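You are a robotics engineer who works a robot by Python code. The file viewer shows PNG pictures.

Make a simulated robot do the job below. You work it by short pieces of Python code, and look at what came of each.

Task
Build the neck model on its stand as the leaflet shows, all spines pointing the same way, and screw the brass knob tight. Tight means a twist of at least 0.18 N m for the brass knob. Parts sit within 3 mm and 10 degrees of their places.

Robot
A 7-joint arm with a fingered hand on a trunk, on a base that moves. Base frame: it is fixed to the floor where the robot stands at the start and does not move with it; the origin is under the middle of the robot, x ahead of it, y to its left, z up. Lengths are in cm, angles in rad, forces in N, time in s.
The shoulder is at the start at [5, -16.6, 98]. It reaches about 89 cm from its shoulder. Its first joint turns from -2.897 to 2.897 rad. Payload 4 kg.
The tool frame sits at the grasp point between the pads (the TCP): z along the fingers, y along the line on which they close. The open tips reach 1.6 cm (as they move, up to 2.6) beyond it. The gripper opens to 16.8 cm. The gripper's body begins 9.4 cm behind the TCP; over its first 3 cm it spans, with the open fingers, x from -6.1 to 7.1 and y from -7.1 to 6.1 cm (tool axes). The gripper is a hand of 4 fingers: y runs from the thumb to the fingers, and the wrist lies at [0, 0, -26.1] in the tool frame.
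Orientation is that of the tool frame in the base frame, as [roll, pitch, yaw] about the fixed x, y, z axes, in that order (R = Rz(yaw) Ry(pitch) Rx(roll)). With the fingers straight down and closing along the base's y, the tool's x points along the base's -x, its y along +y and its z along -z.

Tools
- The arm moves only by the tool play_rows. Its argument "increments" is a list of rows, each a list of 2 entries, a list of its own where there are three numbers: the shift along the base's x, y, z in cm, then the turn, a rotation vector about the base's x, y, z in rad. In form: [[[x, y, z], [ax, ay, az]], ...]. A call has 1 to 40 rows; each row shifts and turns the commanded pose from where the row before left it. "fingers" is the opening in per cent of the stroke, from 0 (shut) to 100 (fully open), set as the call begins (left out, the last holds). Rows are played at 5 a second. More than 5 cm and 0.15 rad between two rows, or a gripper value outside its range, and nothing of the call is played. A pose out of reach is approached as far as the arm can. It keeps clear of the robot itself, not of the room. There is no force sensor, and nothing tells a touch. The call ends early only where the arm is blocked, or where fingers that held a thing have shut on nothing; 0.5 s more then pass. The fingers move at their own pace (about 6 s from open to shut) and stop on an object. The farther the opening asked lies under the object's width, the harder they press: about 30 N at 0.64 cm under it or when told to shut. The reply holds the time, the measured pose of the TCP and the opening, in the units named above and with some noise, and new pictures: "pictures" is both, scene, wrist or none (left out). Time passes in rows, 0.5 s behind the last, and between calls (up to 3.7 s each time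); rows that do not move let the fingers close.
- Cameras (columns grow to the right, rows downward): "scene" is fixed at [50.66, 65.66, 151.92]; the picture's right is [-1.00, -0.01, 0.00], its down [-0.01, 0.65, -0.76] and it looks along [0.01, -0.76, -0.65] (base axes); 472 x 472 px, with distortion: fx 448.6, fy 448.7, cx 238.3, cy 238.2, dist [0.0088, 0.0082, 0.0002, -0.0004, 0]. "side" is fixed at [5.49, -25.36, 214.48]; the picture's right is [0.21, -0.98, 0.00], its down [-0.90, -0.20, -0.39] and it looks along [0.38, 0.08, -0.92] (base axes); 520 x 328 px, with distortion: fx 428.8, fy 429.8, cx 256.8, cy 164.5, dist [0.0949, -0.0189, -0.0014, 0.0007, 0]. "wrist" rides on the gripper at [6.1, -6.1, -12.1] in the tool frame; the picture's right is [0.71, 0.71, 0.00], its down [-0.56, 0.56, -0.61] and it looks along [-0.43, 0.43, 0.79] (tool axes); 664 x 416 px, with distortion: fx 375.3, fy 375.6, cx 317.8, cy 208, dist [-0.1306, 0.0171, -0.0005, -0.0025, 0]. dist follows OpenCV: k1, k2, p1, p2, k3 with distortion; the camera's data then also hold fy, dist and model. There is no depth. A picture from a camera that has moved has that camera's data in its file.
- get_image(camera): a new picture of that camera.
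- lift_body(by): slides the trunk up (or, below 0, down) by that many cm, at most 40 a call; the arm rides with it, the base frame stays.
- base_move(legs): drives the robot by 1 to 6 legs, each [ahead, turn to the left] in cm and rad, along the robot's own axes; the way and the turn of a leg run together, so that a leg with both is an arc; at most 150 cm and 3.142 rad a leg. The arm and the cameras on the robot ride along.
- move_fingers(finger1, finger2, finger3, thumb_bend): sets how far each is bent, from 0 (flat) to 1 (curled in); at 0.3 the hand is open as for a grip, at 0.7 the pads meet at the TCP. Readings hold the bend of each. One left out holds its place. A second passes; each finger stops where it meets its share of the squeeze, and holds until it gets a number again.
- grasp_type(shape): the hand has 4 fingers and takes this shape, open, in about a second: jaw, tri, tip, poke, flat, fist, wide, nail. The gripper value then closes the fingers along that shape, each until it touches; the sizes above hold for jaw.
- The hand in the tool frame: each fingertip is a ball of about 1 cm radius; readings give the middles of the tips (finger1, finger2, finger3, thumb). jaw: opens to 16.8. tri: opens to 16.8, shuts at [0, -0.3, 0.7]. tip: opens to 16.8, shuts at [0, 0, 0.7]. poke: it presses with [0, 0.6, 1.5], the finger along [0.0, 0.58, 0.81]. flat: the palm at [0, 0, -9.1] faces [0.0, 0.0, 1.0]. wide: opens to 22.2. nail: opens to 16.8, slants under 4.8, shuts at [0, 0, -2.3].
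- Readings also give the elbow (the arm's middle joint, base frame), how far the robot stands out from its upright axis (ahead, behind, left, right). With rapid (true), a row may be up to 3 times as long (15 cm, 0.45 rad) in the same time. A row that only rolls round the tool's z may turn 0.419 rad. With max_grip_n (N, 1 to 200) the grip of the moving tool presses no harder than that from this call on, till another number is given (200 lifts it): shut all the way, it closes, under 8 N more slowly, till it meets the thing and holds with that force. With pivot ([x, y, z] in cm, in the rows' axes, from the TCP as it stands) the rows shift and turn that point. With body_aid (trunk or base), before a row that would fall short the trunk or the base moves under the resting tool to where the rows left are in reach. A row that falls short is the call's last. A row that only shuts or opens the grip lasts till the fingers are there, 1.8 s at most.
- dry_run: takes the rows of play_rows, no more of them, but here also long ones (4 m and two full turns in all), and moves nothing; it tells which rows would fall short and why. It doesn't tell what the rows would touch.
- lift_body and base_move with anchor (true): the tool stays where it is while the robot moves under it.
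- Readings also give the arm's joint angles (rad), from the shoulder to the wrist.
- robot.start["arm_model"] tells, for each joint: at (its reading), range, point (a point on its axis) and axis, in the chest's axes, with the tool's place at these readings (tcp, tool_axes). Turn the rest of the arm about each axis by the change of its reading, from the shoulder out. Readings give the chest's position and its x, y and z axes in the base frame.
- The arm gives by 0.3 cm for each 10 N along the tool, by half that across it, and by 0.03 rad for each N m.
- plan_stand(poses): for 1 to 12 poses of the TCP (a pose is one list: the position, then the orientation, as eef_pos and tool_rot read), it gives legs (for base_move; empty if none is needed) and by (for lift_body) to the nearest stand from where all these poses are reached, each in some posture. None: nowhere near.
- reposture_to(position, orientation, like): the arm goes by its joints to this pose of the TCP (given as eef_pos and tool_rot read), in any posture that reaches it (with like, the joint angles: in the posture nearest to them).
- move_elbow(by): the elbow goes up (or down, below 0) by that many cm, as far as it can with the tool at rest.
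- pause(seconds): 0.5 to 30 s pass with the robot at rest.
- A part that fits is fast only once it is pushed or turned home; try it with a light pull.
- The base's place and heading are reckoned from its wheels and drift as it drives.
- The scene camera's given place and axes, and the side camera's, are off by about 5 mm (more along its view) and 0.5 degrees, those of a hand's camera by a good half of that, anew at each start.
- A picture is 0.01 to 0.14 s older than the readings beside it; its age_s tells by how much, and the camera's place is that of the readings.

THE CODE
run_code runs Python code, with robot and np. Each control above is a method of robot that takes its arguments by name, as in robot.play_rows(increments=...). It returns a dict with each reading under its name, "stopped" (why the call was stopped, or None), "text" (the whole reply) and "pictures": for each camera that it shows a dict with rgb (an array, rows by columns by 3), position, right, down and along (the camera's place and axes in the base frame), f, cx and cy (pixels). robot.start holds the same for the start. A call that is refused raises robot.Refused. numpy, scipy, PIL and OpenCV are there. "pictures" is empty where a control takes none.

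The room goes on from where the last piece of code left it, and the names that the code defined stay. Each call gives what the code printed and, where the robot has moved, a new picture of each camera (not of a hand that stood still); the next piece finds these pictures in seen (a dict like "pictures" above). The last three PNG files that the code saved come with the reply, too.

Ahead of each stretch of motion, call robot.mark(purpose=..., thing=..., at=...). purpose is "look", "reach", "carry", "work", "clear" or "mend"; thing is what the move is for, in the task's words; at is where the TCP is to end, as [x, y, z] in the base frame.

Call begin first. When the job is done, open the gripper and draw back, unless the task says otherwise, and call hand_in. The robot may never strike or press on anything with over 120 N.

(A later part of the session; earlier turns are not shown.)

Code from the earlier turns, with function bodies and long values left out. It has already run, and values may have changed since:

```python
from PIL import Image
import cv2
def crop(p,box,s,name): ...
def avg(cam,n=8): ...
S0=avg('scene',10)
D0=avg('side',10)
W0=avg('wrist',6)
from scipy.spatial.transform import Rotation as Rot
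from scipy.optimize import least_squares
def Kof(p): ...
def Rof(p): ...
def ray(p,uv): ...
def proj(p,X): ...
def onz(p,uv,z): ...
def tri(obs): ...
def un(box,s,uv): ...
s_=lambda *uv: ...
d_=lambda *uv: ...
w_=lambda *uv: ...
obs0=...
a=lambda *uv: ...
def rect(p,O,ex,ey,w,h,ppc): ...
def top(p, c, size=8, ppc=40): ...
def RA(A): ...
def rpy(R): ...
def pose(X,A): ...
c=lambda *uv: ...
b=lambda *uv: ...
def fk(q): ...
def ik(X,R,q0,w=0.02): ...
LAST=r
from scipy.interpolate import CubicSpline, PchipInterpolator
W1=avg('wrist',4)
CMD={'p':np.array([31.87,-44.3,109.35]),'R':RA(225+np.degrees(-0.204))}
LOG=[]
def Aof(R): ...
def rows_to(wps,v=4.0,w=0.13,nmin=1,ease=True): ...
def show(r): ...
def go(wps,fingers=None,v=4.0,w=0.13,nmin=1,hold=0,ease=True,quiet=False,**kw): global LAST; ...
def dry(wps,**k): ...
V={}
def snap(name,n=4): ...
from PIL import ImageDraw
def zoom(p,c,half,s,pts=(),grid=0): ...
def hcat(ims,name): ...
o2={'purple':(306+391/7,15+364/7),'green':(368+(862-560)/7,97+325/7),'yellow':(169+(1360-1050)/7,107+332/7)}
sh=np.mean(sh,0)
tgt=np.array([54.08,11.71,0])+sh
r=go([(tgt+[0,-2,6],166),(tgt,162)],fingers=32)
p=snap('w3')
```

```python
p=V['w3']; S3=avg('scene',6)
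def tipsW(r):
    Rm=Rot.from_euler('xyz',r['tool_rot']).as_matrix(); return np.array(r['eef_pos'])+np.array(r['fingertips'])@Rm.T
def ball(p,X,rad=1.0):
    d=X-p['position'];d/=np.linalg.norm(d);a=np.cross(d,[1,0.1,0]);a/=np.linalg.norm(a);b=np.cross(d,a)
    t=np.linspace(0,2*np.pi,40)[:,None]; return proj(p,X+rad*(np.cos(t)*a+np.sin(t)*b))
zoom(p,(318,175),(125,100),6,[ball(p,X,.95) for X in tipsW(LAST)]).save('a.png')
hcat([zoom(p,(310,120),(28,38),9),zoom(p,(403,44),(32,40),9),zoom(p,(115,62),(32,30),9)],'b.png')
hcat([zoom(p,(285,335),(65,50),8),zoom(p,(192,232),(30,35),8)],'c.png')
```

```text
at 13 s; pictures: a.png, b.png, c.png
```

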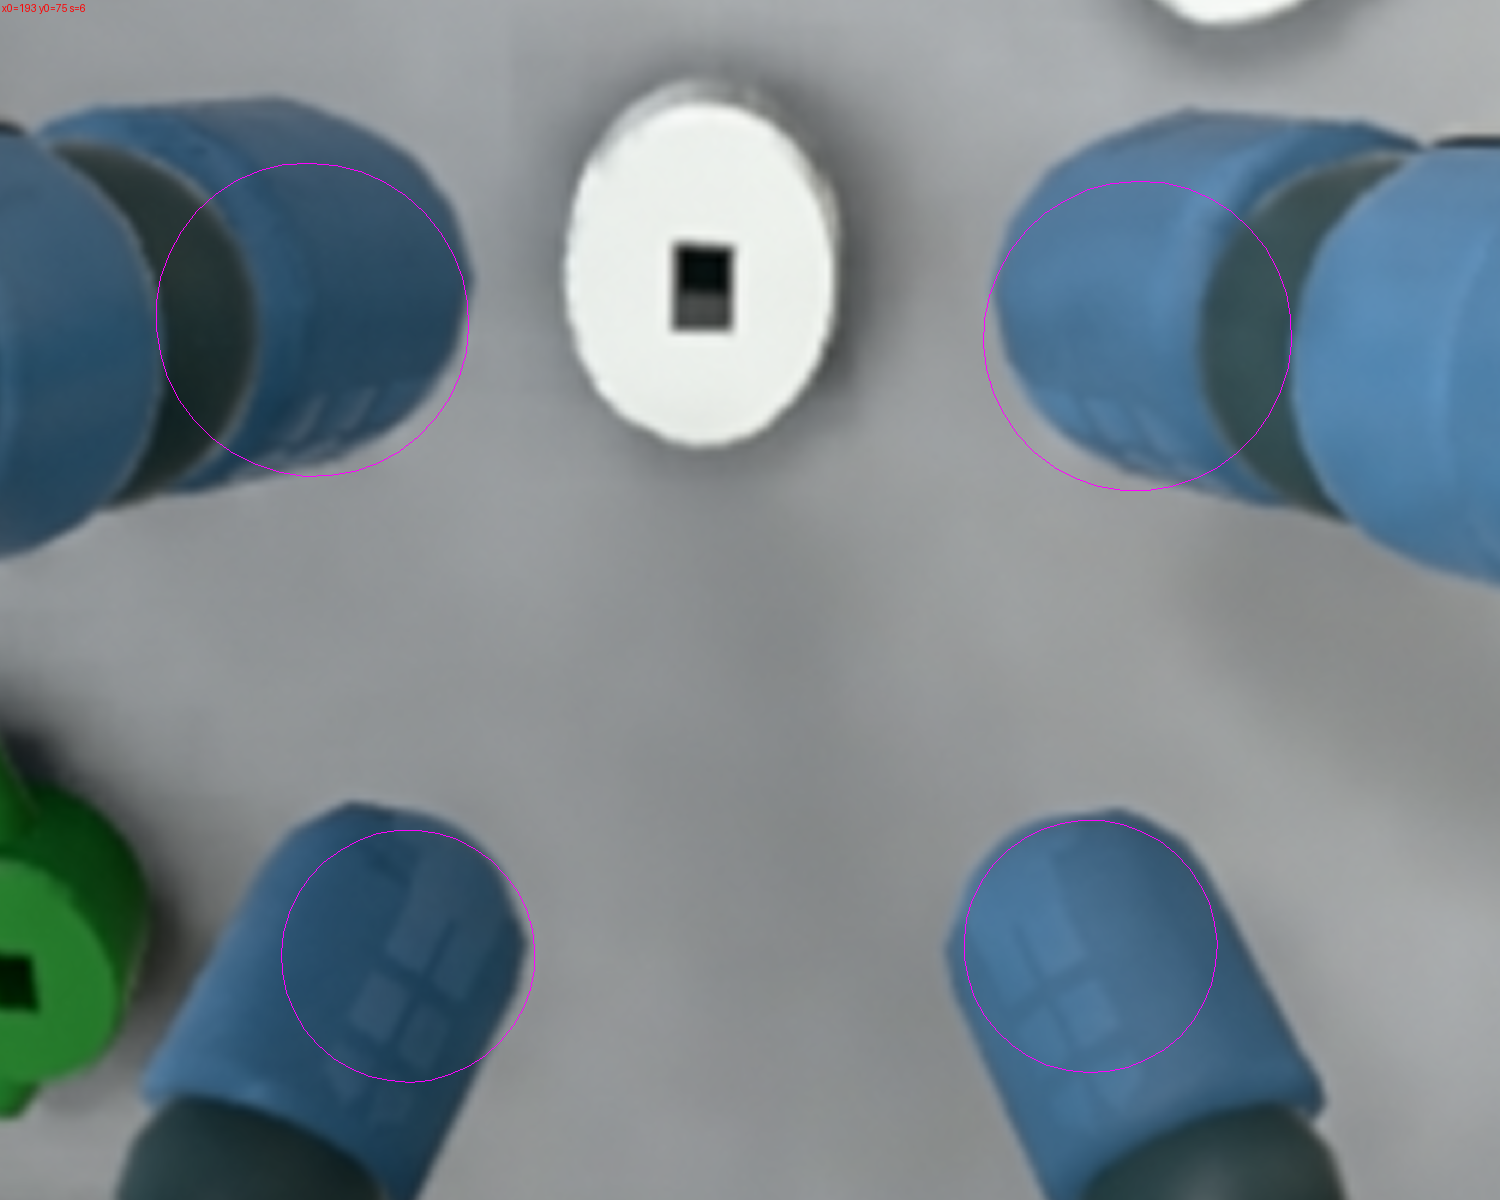

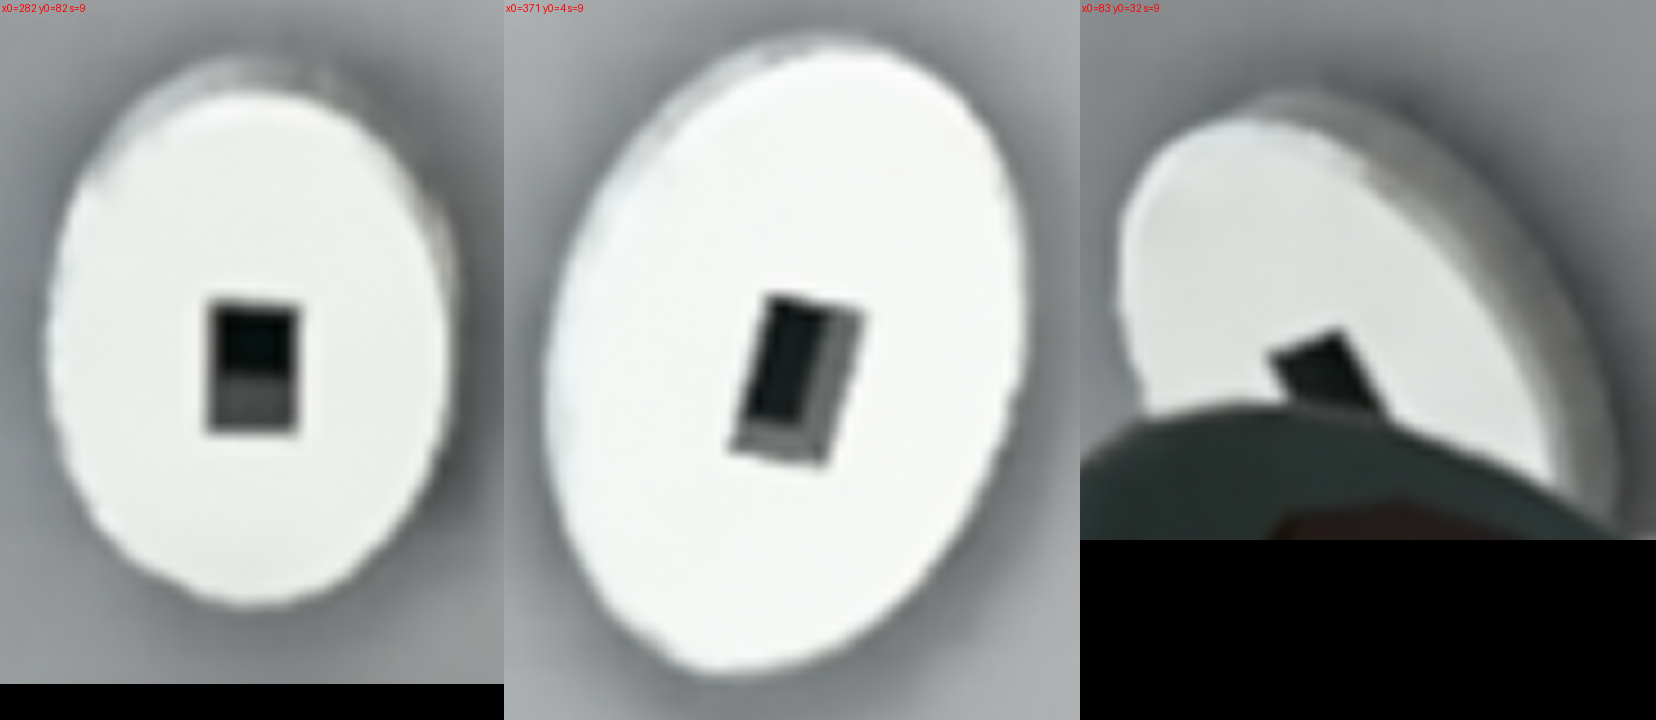

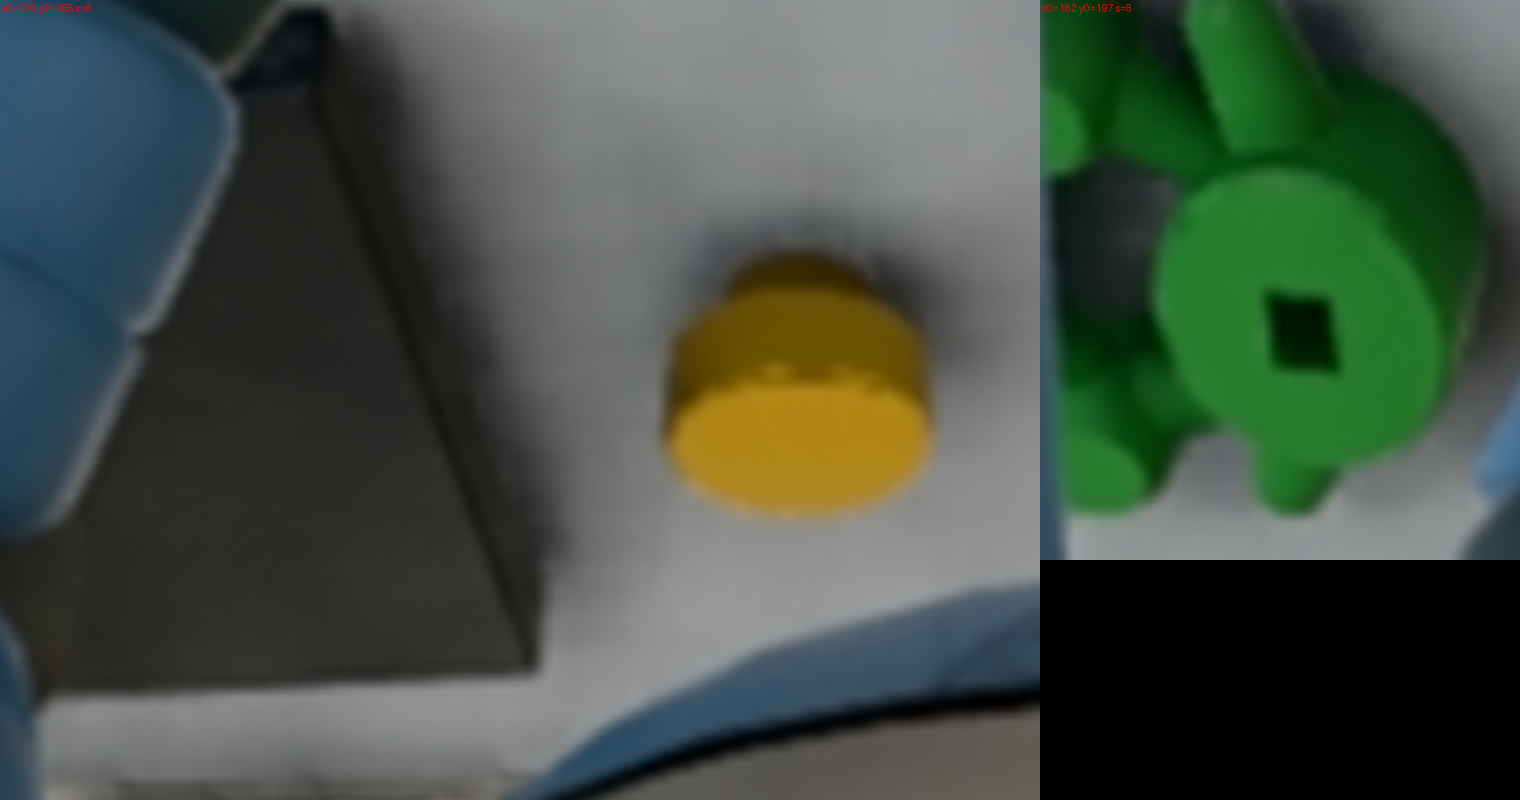

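```python
def meas(r): return np.array(r['eef_pos']),Rot.from_euler('xyz',r['tool_rot']).as_matrix()
for p,r in ((W0,robot.start),(V['w2'],V['w2']['r']),(V['w3'],V['w3']['r'])):
    t,R=meas(r); f=fk(np.array(r['joint angles'])); Rc=np.array(r['chest axes']).T
    print(R.T@(p['position']-t),(Rof(p)@R).ravel(), 'fk',np.array(r['chest position'])+Rc@f[0]-t)
    if 'cmd' in p: print('  vs cmd',p['cmd']['R'].T@(p['position']-p['cmd']['p']),(Rof(p)@p['cmd']['R']).ravel())
hcat([zoom(W1,(400,265),(90,90),7)],'a.png')
p=V['w2'];hcat([zoom(p,(135,180),30,10),zoom(p,(632,110),30,10)],'b.png')
zoom(S3,(222,320),(50,45),12,[ball(S3,X-sh,.95) for X in tipsW(LAST)]).save('c.png')
```

```text
[  6.01   -6.181 -11.864] [ 0.708  0.706  0.001 -0.556  0.558 -0.617 -0.436  0.436  0.787] fk [ 0.063 -0.07  -0.058]
[  5.987  -6.129 -11.967] [ 0.709  0.706  0.003 -0.555  0.56  -0.615 -0.436  0.434  0.788] fk [ 0.059  0.001 -0.159]
  vs cmd [  6.024  -5.931 -12.08 ] [ 0.708  0.706  0.002 -0.556  0.559 -0.615 -0.435  0.434  0.789]
[  6.226  -6.169 -11.958] [ 0.708  0.706 -0.    -0.557  0.559 -0.614 -0.434  0.435  0.789] fk [-0.124 -0.042 -0.137]
  vs cmd [  6.295  -5.995 -12.01 ] [ 0.708  0.706  0.001 -0.558  0.56  -0.612 -0.433  0.433  0.791]
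at 13 s; pictures: a.png, b.png, c.png
```

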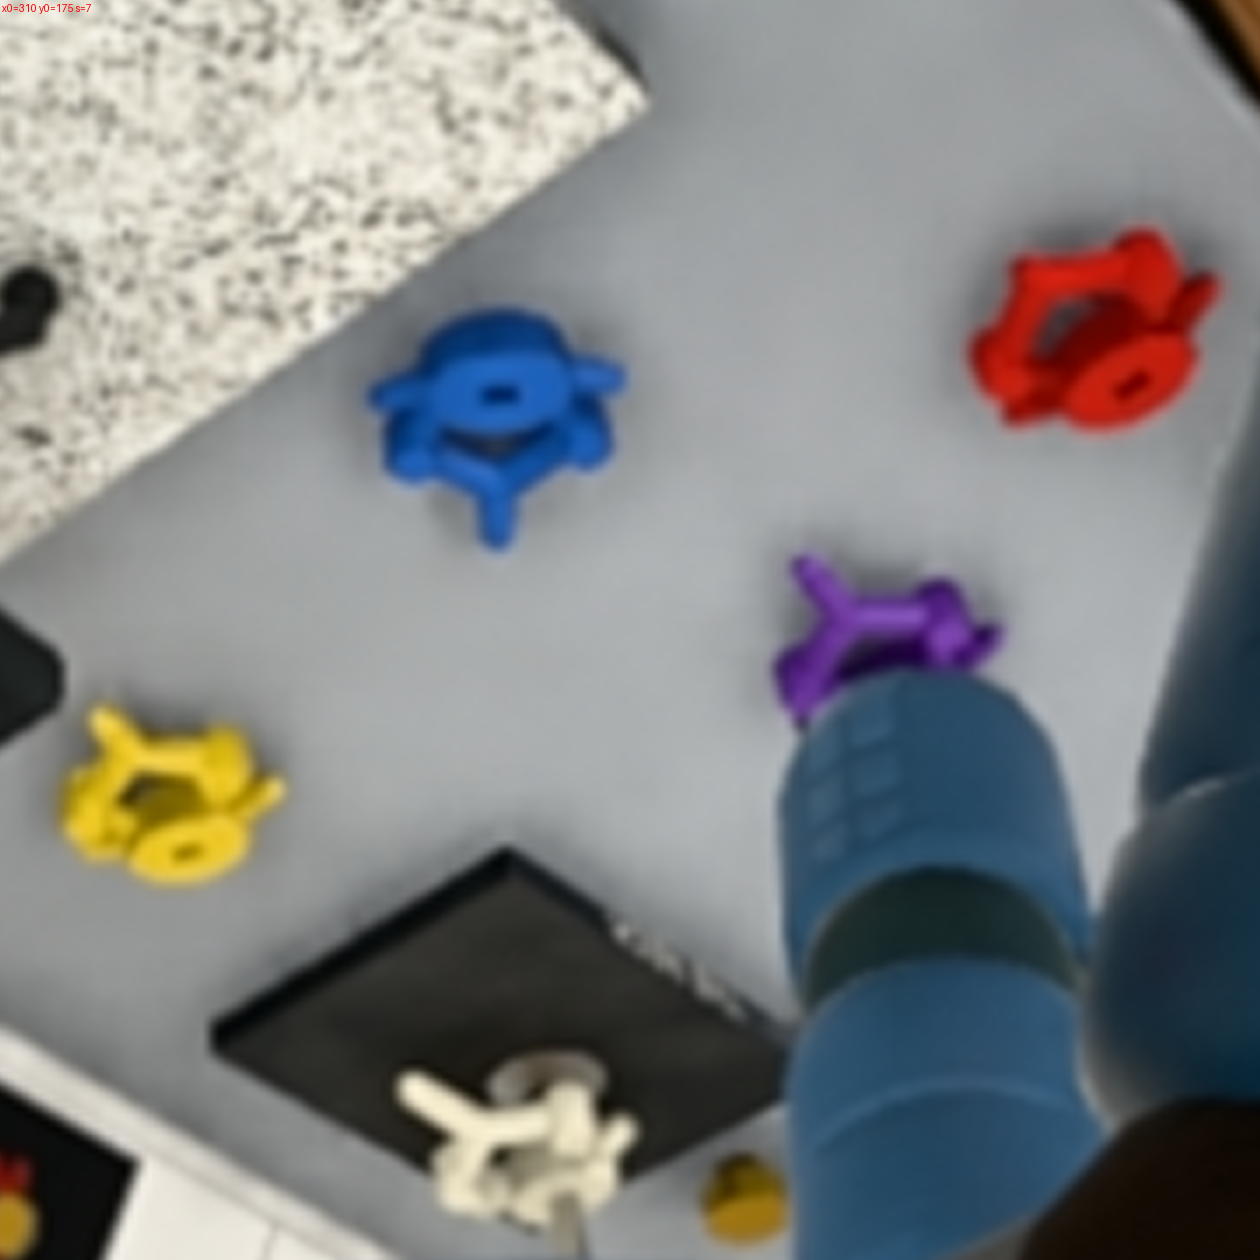

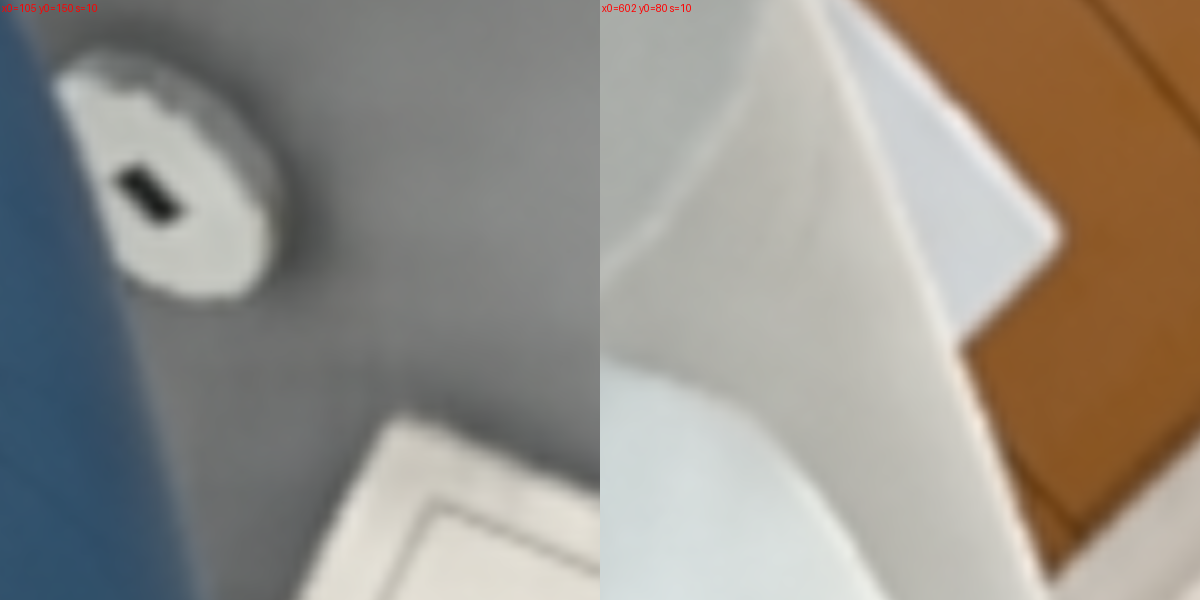

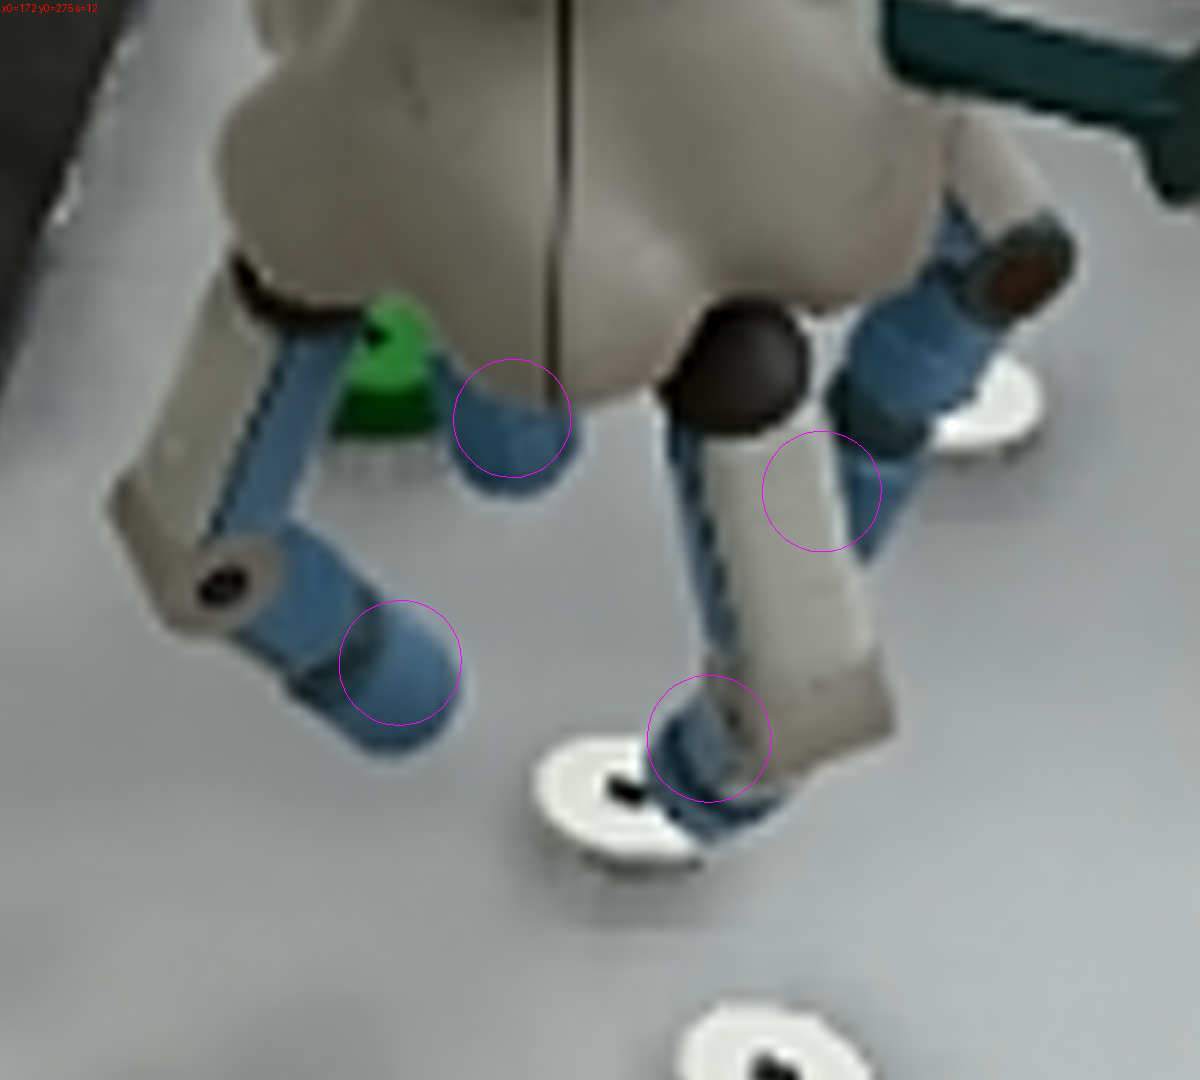

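```python
CT0=np.array([6.1,-6.1,-12.06])
M=np.array([[0.7078,0.7064,0.001],[-0.5565,0.5588,-0.615],[-0.435,0.4347,0.7886]]);u,s,vt=np.linalg.svd(M);RT0=u@vt
W0['r']=robot.start; W1['r']=None
def mkcam(p,C,Rc):
    q=dict(p); q.update(position=np.array(C),right=Rc[0],down=Rc[1],along=Rc[2]); return q
def rv(v): return Rot.from_rotvec(v).as_matrix()
def tool_from_cam(p):
    R=Rof(p).T@RT0; return p['position']-R@CT0,R
def cmdoff():
    E=np.array([np.r_[meas(r)[0]-c['p'],Rot.from_matrix(meas(r)[1]@c['R'].T).as_rotvec()] for c,r in LOG if not c.get('contact')]+[np.zeros(6)])
    return E.mean(0)
def prior(p):
    t1,R1=tool_from_cam(p); ts=[t1];Rs=[R1]
    if p.get('r'): t2,R2=meas(p['r']); ts.append(t2);Rs.append(R2)
    if 'cmd' in p and not p.get('contact'):
        o=cmdoff(); ts+=[p['cmd']['p']+o[:3]]*2; Rs+=[rv(o[3:])@p['cmd']['R']]*2
    return np.mean(ts,0),Rot.from_matrix(Rs).mean().as_matrix()
V['w0']=W0;V['w1']=W1
OBS={'S':{k:v[0] for k,v in obs0.items()},'D':{k:v[1] for k,v in obs0.items()},'w0':{k:v[2] for k,v in obs0.items() if v[2] is not None}}
z_=lambda x0,y0,s,x,y:(x0+x/s,y0+y/s)
OBS['w1']={k:z_(310,175,7,*v) for k,v in dict(blue=(498,394),red=(1133,384),yellow=(189,852),c4=(212,1050),c1=(512,876),knob=(745,1219)).items()}
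OBS['w2']=dict(o2,tip=z_(309,297,14,349,527),knob=z_(371,211,14,346,385),dE=z_(105,150,10,149,195),**{k:z_(240,135,8,*v) for k,v in dict(c1=(398,72),c2=(1251,476),c3=(877,940),c4=(97,632),rodbase=(728,741)).items()})
OBS['w3']=dict(dC=z_(282,82,9,253,367),dD=z_(371,4,9,797-504,381),green=z_(162,197,8,1302-1040,332),knob=z_(220,285,8,801,448),c3=z_(220,285,8,539,673),c2=z_(220,285,8,312,88))
GROUPS=[['dA','dB','dC','dD','dE'],['blue','purple','green','yellow'],['c1','c2','c3','c4']]
SIG={'S':.4,'D':.5}
LM={k:tri([(S0,v[0]),(D0,v[1])])[0]+sh for k,v in obs0.items()}
TIPOBS=[([3.6,0,.68],z_(193,75,6,305,292)),([0,-3.7,.66],z_(193,75,6,305,292))][:0]
def BA(verbose=True):
    global HE,CAM,TOOL,LM
    views=list(OBS); 
    for v in views:
        for k in OBS[v]:
            if k not in LM: raise Exception(k)
    names=list(LM); pri={v:prior(V[v]) for v in views if v not in 'SD'}
    def unpack(x):
        he=x[:6]; cams={};tools={}
        for i,v in enumerate(views):
            d=x[6+6*i:12+6*i]
            if v in 'SD':
                p=S0 if v=='S' else D0; cams[v]=mkcam(p,p['position']+d[:3],Rof(p)@rv(d[3:]).T)
            else:
                t,R=pri[v]; t=t+d[:3];R=rv(d[3:])@R; tools[v]=(t,R)
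                cams[v]=mkcam(V[v],t+R@(CT0+he[:3]),RT0@rv(he[3:]).T@R.T)
        L=dict(zip(names,x[6+6*len(views):].reshape(-1,3)))
        return he,cams,tools,L
    def f(x):
        he,cams,tools,L=unpack(x); res=[he[:3]/.2,he[3:]/.004]
        for i,v in enumerate(views):
            d=x[6+6*i:12+6*i]
            sg=[.8,.8,.6,.009,.009,.012] if v in 'SD' else [.7,.7,.06,.0015,.0015,.012] if v=='w0' else [.05]*3+[.0012]*3
            res.append(d/np.array(sg))
            ks=list(OBS[v])
            if ks:
                e=proj(cams[v],np.array([L[k] for k in ks]))-np.array([OBS[v][k] for k in ks])
                res.append((e/np.array([[SIG.get(v,.3)*(2 if k in('c1','c2','c3','c4','rodbase','knob') else 1)] for k in ks])).ravel())
        for g in GROUPS:
            z=np.array([L[k][2] for k in g]); res.append((z-z.mean())/.01)
        res.append((L['tip'][:2]-L['rodbase'][:2])/.02)
        return np.concatenate(res)
    x0=np.r_[np.zeros(6+6*len(views)),np.concatenate([LM[k] for k in names])]
    s=least_squares(f,x0,loss='soft_l1',f_scale=2,x_scale='jac')
    HE,CAM,TOOL,LM=unpack(s.x); sd=np.sqrt(np.diag(np.linalg.pinv(s.jac.T@s.jac)))
    if verbose:
        print('cost',s.cost,len(s.fun),len(x0),'HE',HE,'sd',sd[:6])
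        for i,v in enumerate(views):
            ks=list(OBS[v]); e=proj(CAM[v],np.array([LM[k] for k in ks]))-np.array([OBS[v][k] for k in ks]); n=np.linalg.norm(e,axis=1)
            print(v,s.x[6+6*i:12+6*i],'max',ks[n.argmax()],n.max().round(2))
        for j,k in enumerate(names): print(k,LM[k],sd[6+6*len(views)+3*j:][:3])
BA()
c=CAM['w3']; z=LM['dC'][2]
Q=[onz(c,z_(282,82,9,*u),z) for u in [(208,299),(301,303),(298,434),(206,433)]]
print('slot',[np.linalg.norm(Q[i]-Q[i-1]) for i in range(4)])
far=(Q[2]+Q[3])/2
for th in (.6,.7,.8,.9,1.): print(th,(proj(c,far-[0,0,th])-[282,82])*9)
print('len',np.linalg.norm(onz(c,z_(282,82,9,255,91),z)-onz(c,z_(282,82,9,252,607),z)),np.linalg.norm(onz(c,z_(282,82,9,47,360),z)-onz(c,z_(282,82,9,452,368),z)))
```

```text
cost 26.852239515795233 203 96 HE [-0.024  0.11   0.062 -0.003 -0.012 -0.003] sd [0.149 0.152 0.194 0.002 0.002 0.002]
S [ 0.474  0.807  0.768 -0.003  0.001 -0.004] max c4 0.6
D [ 0.559  0.141 -0.093 -0.001 -0.     0.005] max red 1.29
w0 [ 0.073  0.671  0.046  0.001 -0.001  0.005] max rodbase 1.09
w1 [ 0.011  0.008  0.022  0.    -0.001 -0.   ] max c1 0.52
w2 [-0.033  0.    -0.04  -0.     0.     0.   ] max rodbase 0.79
w3 [ 0.016 -0.014 -0.018  0.     0.     0.   ] max knob 0.55
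blue [ 50.758 -20.434  79.887] [0.142 0.147 0.223]
red [42.872 -9.007 79.903] [0.151 0.164 0.238]
purple [53.239 -5.297 79.888] [0.136 0.142 0.223]
green [59.078  2.734 79.888] [0.129 0.142 0.223]
yellow [ 67.087 -17.024  79.889] [0.137 0.134 0.223]
dA [43.068 -3.02  79.201] [0.151 0.16  0.233]
dB [48.623  3.482 79.201] [0.148 0.156 0.233]
dC [54.11  12.095 79.202] [0.14  0.146 0.233]
dD [51.692 17.457 79.201] [0.146 0.15  0.233]
dE [ 72.997 -27.533  79.201] [0.169 0.157 0.233]
orange [ 80.278 -38.865  80.084] [0.218 0.271 0.336]
knob [71.952  6.987 80.21 ] [0.144 0.138 0.239]
tip [70.125 -2.491 97.114] [0.137 0.131 0.218]
rodbase [70.125 -2.491 83.503] [0.138 0.132 0.259]
c1 [63.391 -9.43  79.699] [0.142 0.141 0.232]
c2 [65.777  4.233 79.698] [0.134 0.141 0.232]
c3 [76.521  2.421 79.701] [0.144 0.137 0.232]
c4 [ 74.137 -11.203  79.699] [0.153 0.143 0.232]
slot [np.float64(0.8417667987484688), np.float64(0.5273797354941256), np.float64(0.8232368795126762), np.float64(0.5344299929958187)]
0.6 [254.439 387.762]
0.7 [254.834 380.36 ]
0.8 [255.226 373.019]
0.9 [255.615 365.737]
1.0 [256.001 358.514]
len 3.228727231677165 2.323196504153956
at 13 s; pictures: none, as the robot has not moved
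```

```python
t,R=TOOL['w3']; TP=np.array([[3.6,0,.68],[0,3.6,.68],[-3.6,0,.68],[0,-3.7,.68]]); TW=t+TP@R.T
zoom(V['w3'],(318,175),(125,100),6,[ball(CAM['w3'],X,1.) for X in TW]).save('a.png')
zoom(S3,(222,320),(50,45),12,[ball(CAM['S'],X,1.) for X in TW]).save('b.png')
t,R=TOOL['w0']; TW=t+np.array([[9.3,0,.7],[0,9.3,.7],[-9.3,0,.7],[0,-9.3,.7]])@R.T
hcat([zoom(S0,(362,105),(55,45),8,[ball(CAM['S'],X,1.) for X in TW]),zoom(D0,(278,270),(50,40),8,[ball(CAM['D'],X,1.) for X in TW])],'c.png')
```

```text
at 13 s; pictures: a.png, b.png, c.png
```

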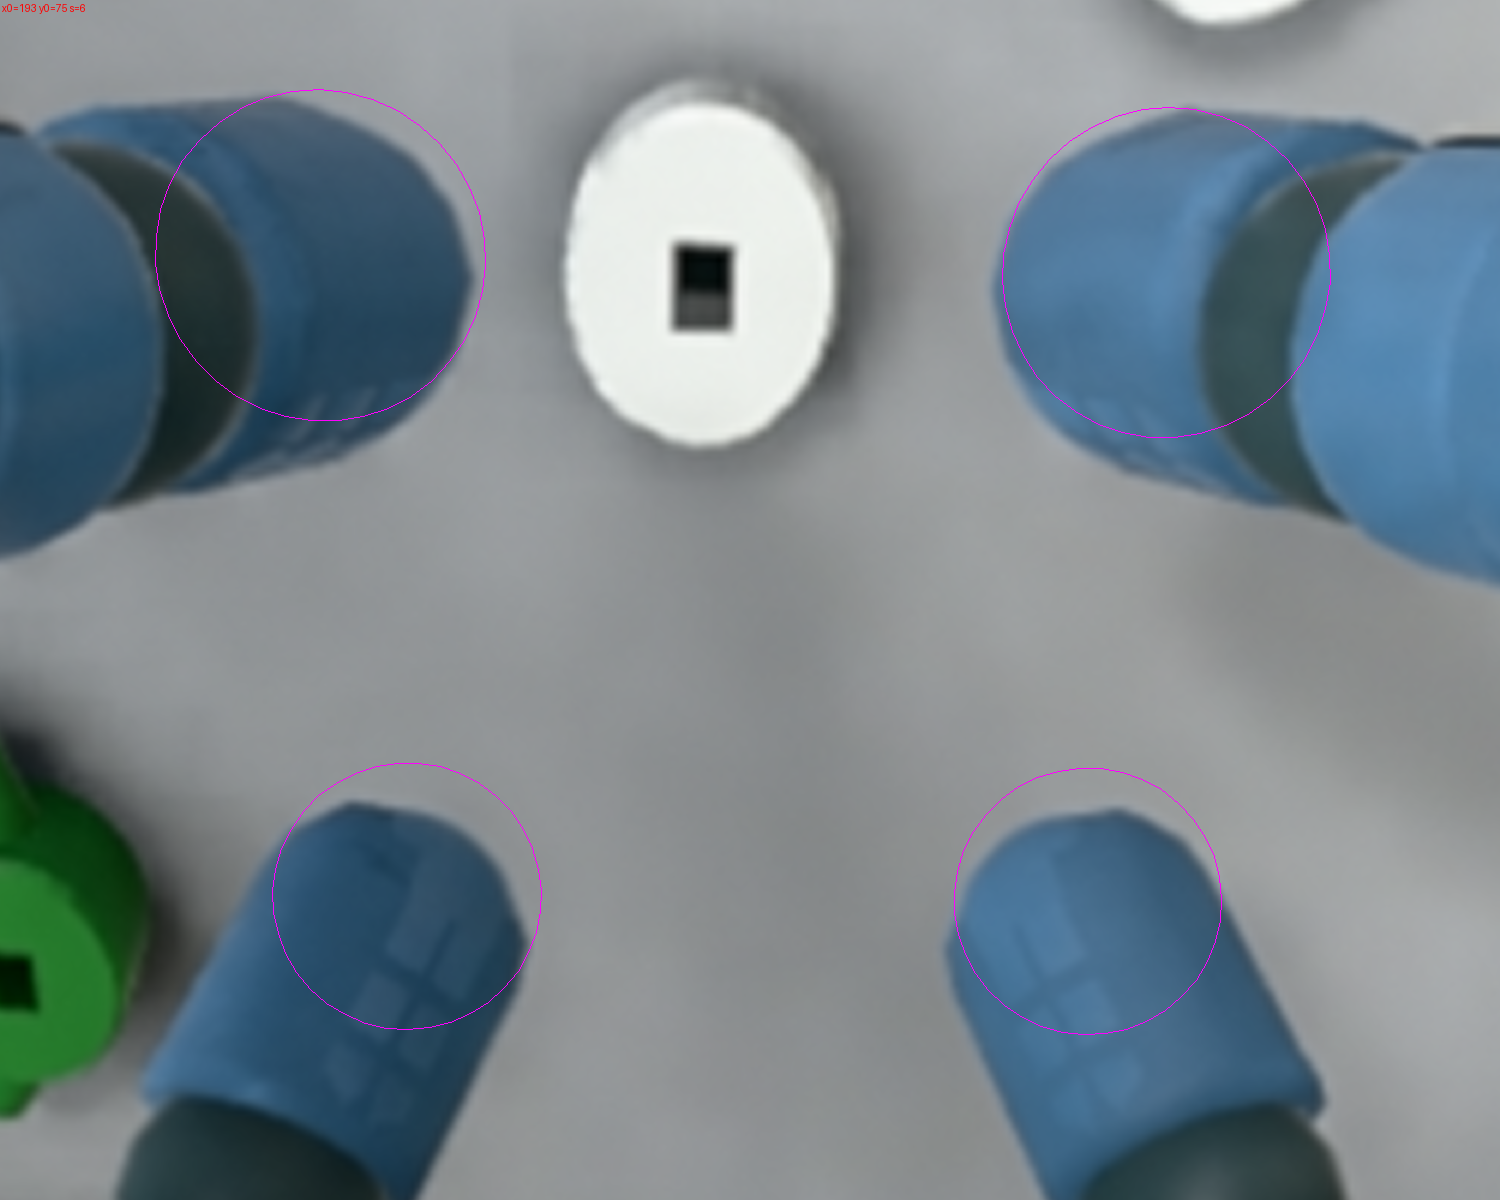

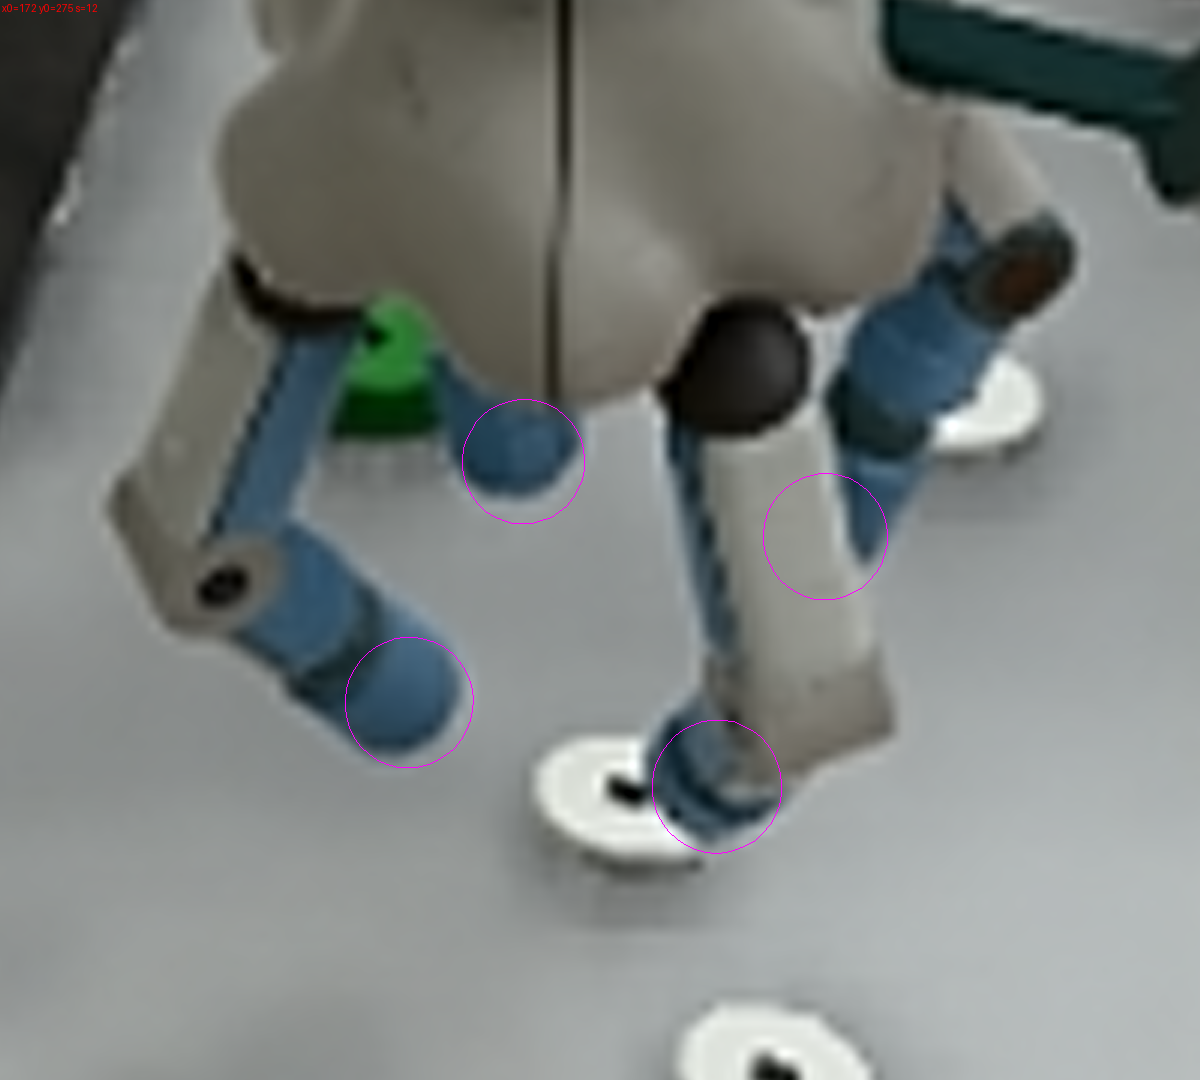

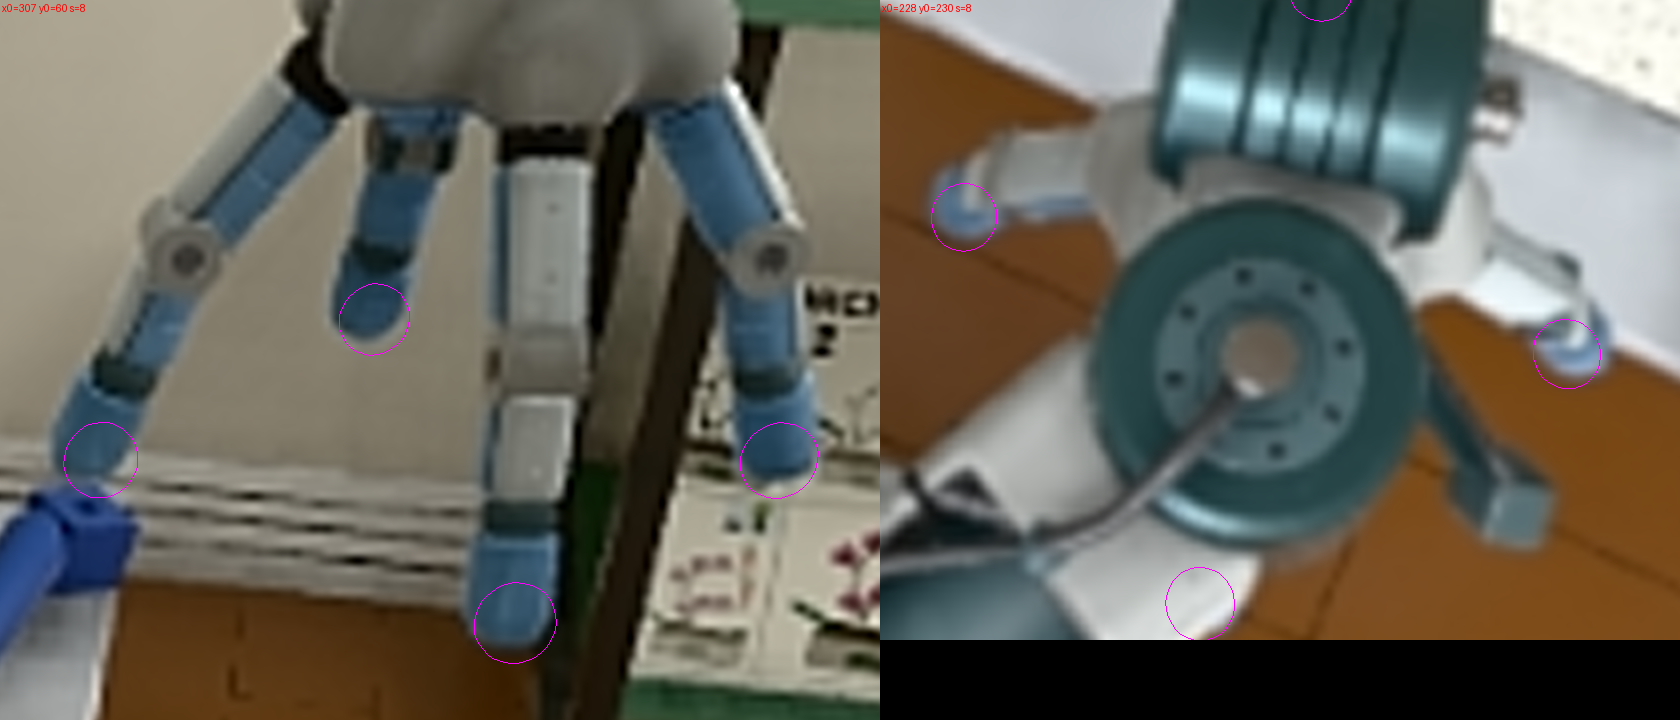

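```python
TP0=np.array([[9.3,0,.7],[0,9.3,.7],[-9.3,0,.7],[0,-9.3,.7]])
TIPOBS=[] # (camera, tool view, tool point, pixel, sigma)
def addtips(cam,view,TPs,pix,sg):
    t,R=TOOL[view]; pr=proj(CAM[cam],t+TPs@R.T)
    for uv in pix:
        i=np.linalg.norm(pr-uv,axis=1).argmin(); TIPOBS.append((cam,view,TPs[i],np.array(uv),sg))
addtips('w3','w3',TP,[z_(193,75,6,*u) for u in [(305,283),(1155,292),(396,932),(1083,935)]],2.)
addtips('S','w3',TP,[z_(172,275,12,*u) for u in [(512,435),(394,690)]],.6)
addtips('S','w0',TP0,[z_(307,60,8,*u) for u in [(93,446),(369,306),(509,609),(778,443)]],.9)
def BA(verbose=True,only=None):
    global HE,CAM,TOOL,LM
    views=list(OBS); names=list(LM); pri={v:prior(V[v]) for v in views if v not in 'SD'}
    def unpack(x):
        he=x[:6]; cams={};tools={}; Rh=rv(he[3:]); Rv=Rot.from_rotvec(x[6:6+6*len(views)].reshape(-1,6)[:,3:]).as_matrix()
        for i,v in enumerate(views):
            d=x[6+6*i:12+6*i]
            if v in 'SD':
                p=S0 if v=='S' else D0; cams[v]=mkcam(p,p['position']+d[:3],Rof(p)@Rv[i].T)
            else:
                t,R=pri[v]; t=t+d[:3];R=Rv[i]@R; tools[v]=(t,R)
                cams[v]=mkcam(V[v],t+R@(CT0+he[:3]),RT0@Rh.T@R.T)
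        L=dict(zip(names,x[6+6*len(views):].reshape(-1,3)))
        return he,cams,tools,L
    def f(x):
        he,cams,tools,L=unpack(x); res=[he[:3]/.25,he[3:]/.005]
        for i,v in enumerate(views):
            d=x[6+6*i:12+6*i]
            sg=[.8,.8,.6,.009,.009,.012] if v in 'SD' else [.7,.7,.06,.0015,.0015,.012] if v=='w0' else [.05]*3+[.0012]*3
            res.append(d/np.array(sg))
            ks=list(OBS[v])
            if ks:
                e=proj(cams[v],np.array([L[k] for k in ks]))-np.array([OBS[v][k] for k in ks])
                res.append((e/np.array([[SIG.get(v,.3)*(2 if k in('c1','c2','c3','c4','rodbase','knob') else 1)] for k in ks])).ravel())
        for g in GROUPS:
            z=np.array([L[k][2] for k in g]); res.append((z-z.mean())/.01)
        for c,v,X,uv,sg in TIPOBS: res.append((proj(cams[c],tools[v][0]+tools[v][1]@X)-uv)/sg)
        res.append((L['tip'][:2]-L['rodbase'][:2])/.02)
        return np.concatenate(res)
    x0=np.r_[np.zeros(6+6*len(views)),np.concatenate([LM[k] for k in names])]
    s=least_squares(f,x0,loss='soft_l1',f_scale=2,x_scale='jac')
    HE,CAM,TOOL,LM=unpack(s.x); sd=np.sqrt(np.diag(np.linalg.pinv(s.jac.T@s.jac)))
    print('cost %.1f'%s.cost,len(s.fun),len(x0),'HE',HE,'sd',sd[:6])
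    if verbose:
        for i,v in enumerate(views):
            if only and v not in only: continue
            ks=list(OBS[v]); e=proj(CAM[v],np.array([LM[k] for k in ks]))-np.array([OBS[v][k] for k in ks]); n=np.linalg.norm(e,axis=1)
            print(v,s.x[6+6*i:12+6*i],'max',ks[n.argmax()],n.max().round(2))
        for j,k in enumerate(names):
            if not only or k in only: print(k,LM[k],sd[6+6*len(views)+3*j:][:3])
BA(only=['S','D','dC','tip','purple','rodbase','knob']); print(cmdoff())
r=go([(np.r_[LM['dC'][:2]-cmdoff()[:2],81.2],162)],fingers=25,v=2)
p=snap('w4'); zoom(p,(318,175),(125,100),6).save('a.png')
```

```text
cost 30.2 223 96 HE [ 0.08   0.101  0.327 -0.004 -0.012 -0.002] sd [0.06  0.055 0.091 0.002 0.002 0.002]
S [ 0.148  0.868  0.491 -0.003 -0.002 -0.004] max rodbase 0.69
D [ 0.526  0.188 -0.21  -0.001  0.     0.005] max red 1.32
purple [53.166 -5.228 79.603] [0.073 0.068 0.095]
dC [54.055 12.177 78.922] [0.073 0.065 0.108]
knob [71.895  7.057 79.938] [0.109 0.081 0.126]
tip [70.026 -2.45  96.871] [0.101 0.074 0.108]
rodbase [70.026 -2.449 83.261] [0.102 0.075 0.158]
[ 0.047  0.112  0.047  0.     0.001 -0.   ]
t 13.5 stop None pos [54.07, 12.17, 81.15] err [ 0.06  0.11 -0.05] rerr [-0.003  0.004 -0.004] A 161.8 w 4.06
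  q [-0.007, -1.211, 0.464, 2.025, -0.003, 0.656, 0.548] chestz 105.87 tips [[2.5, -0.04, 0.39], [0.01, 2.41, 0.35], [-2.41, 0.0, 0.43], [-0.03, -2.57, 0.55]] bend [0.64, 0.64, 0.64, 0.61]
at 14 s; pictures: scene, wrist, side, a.png
```

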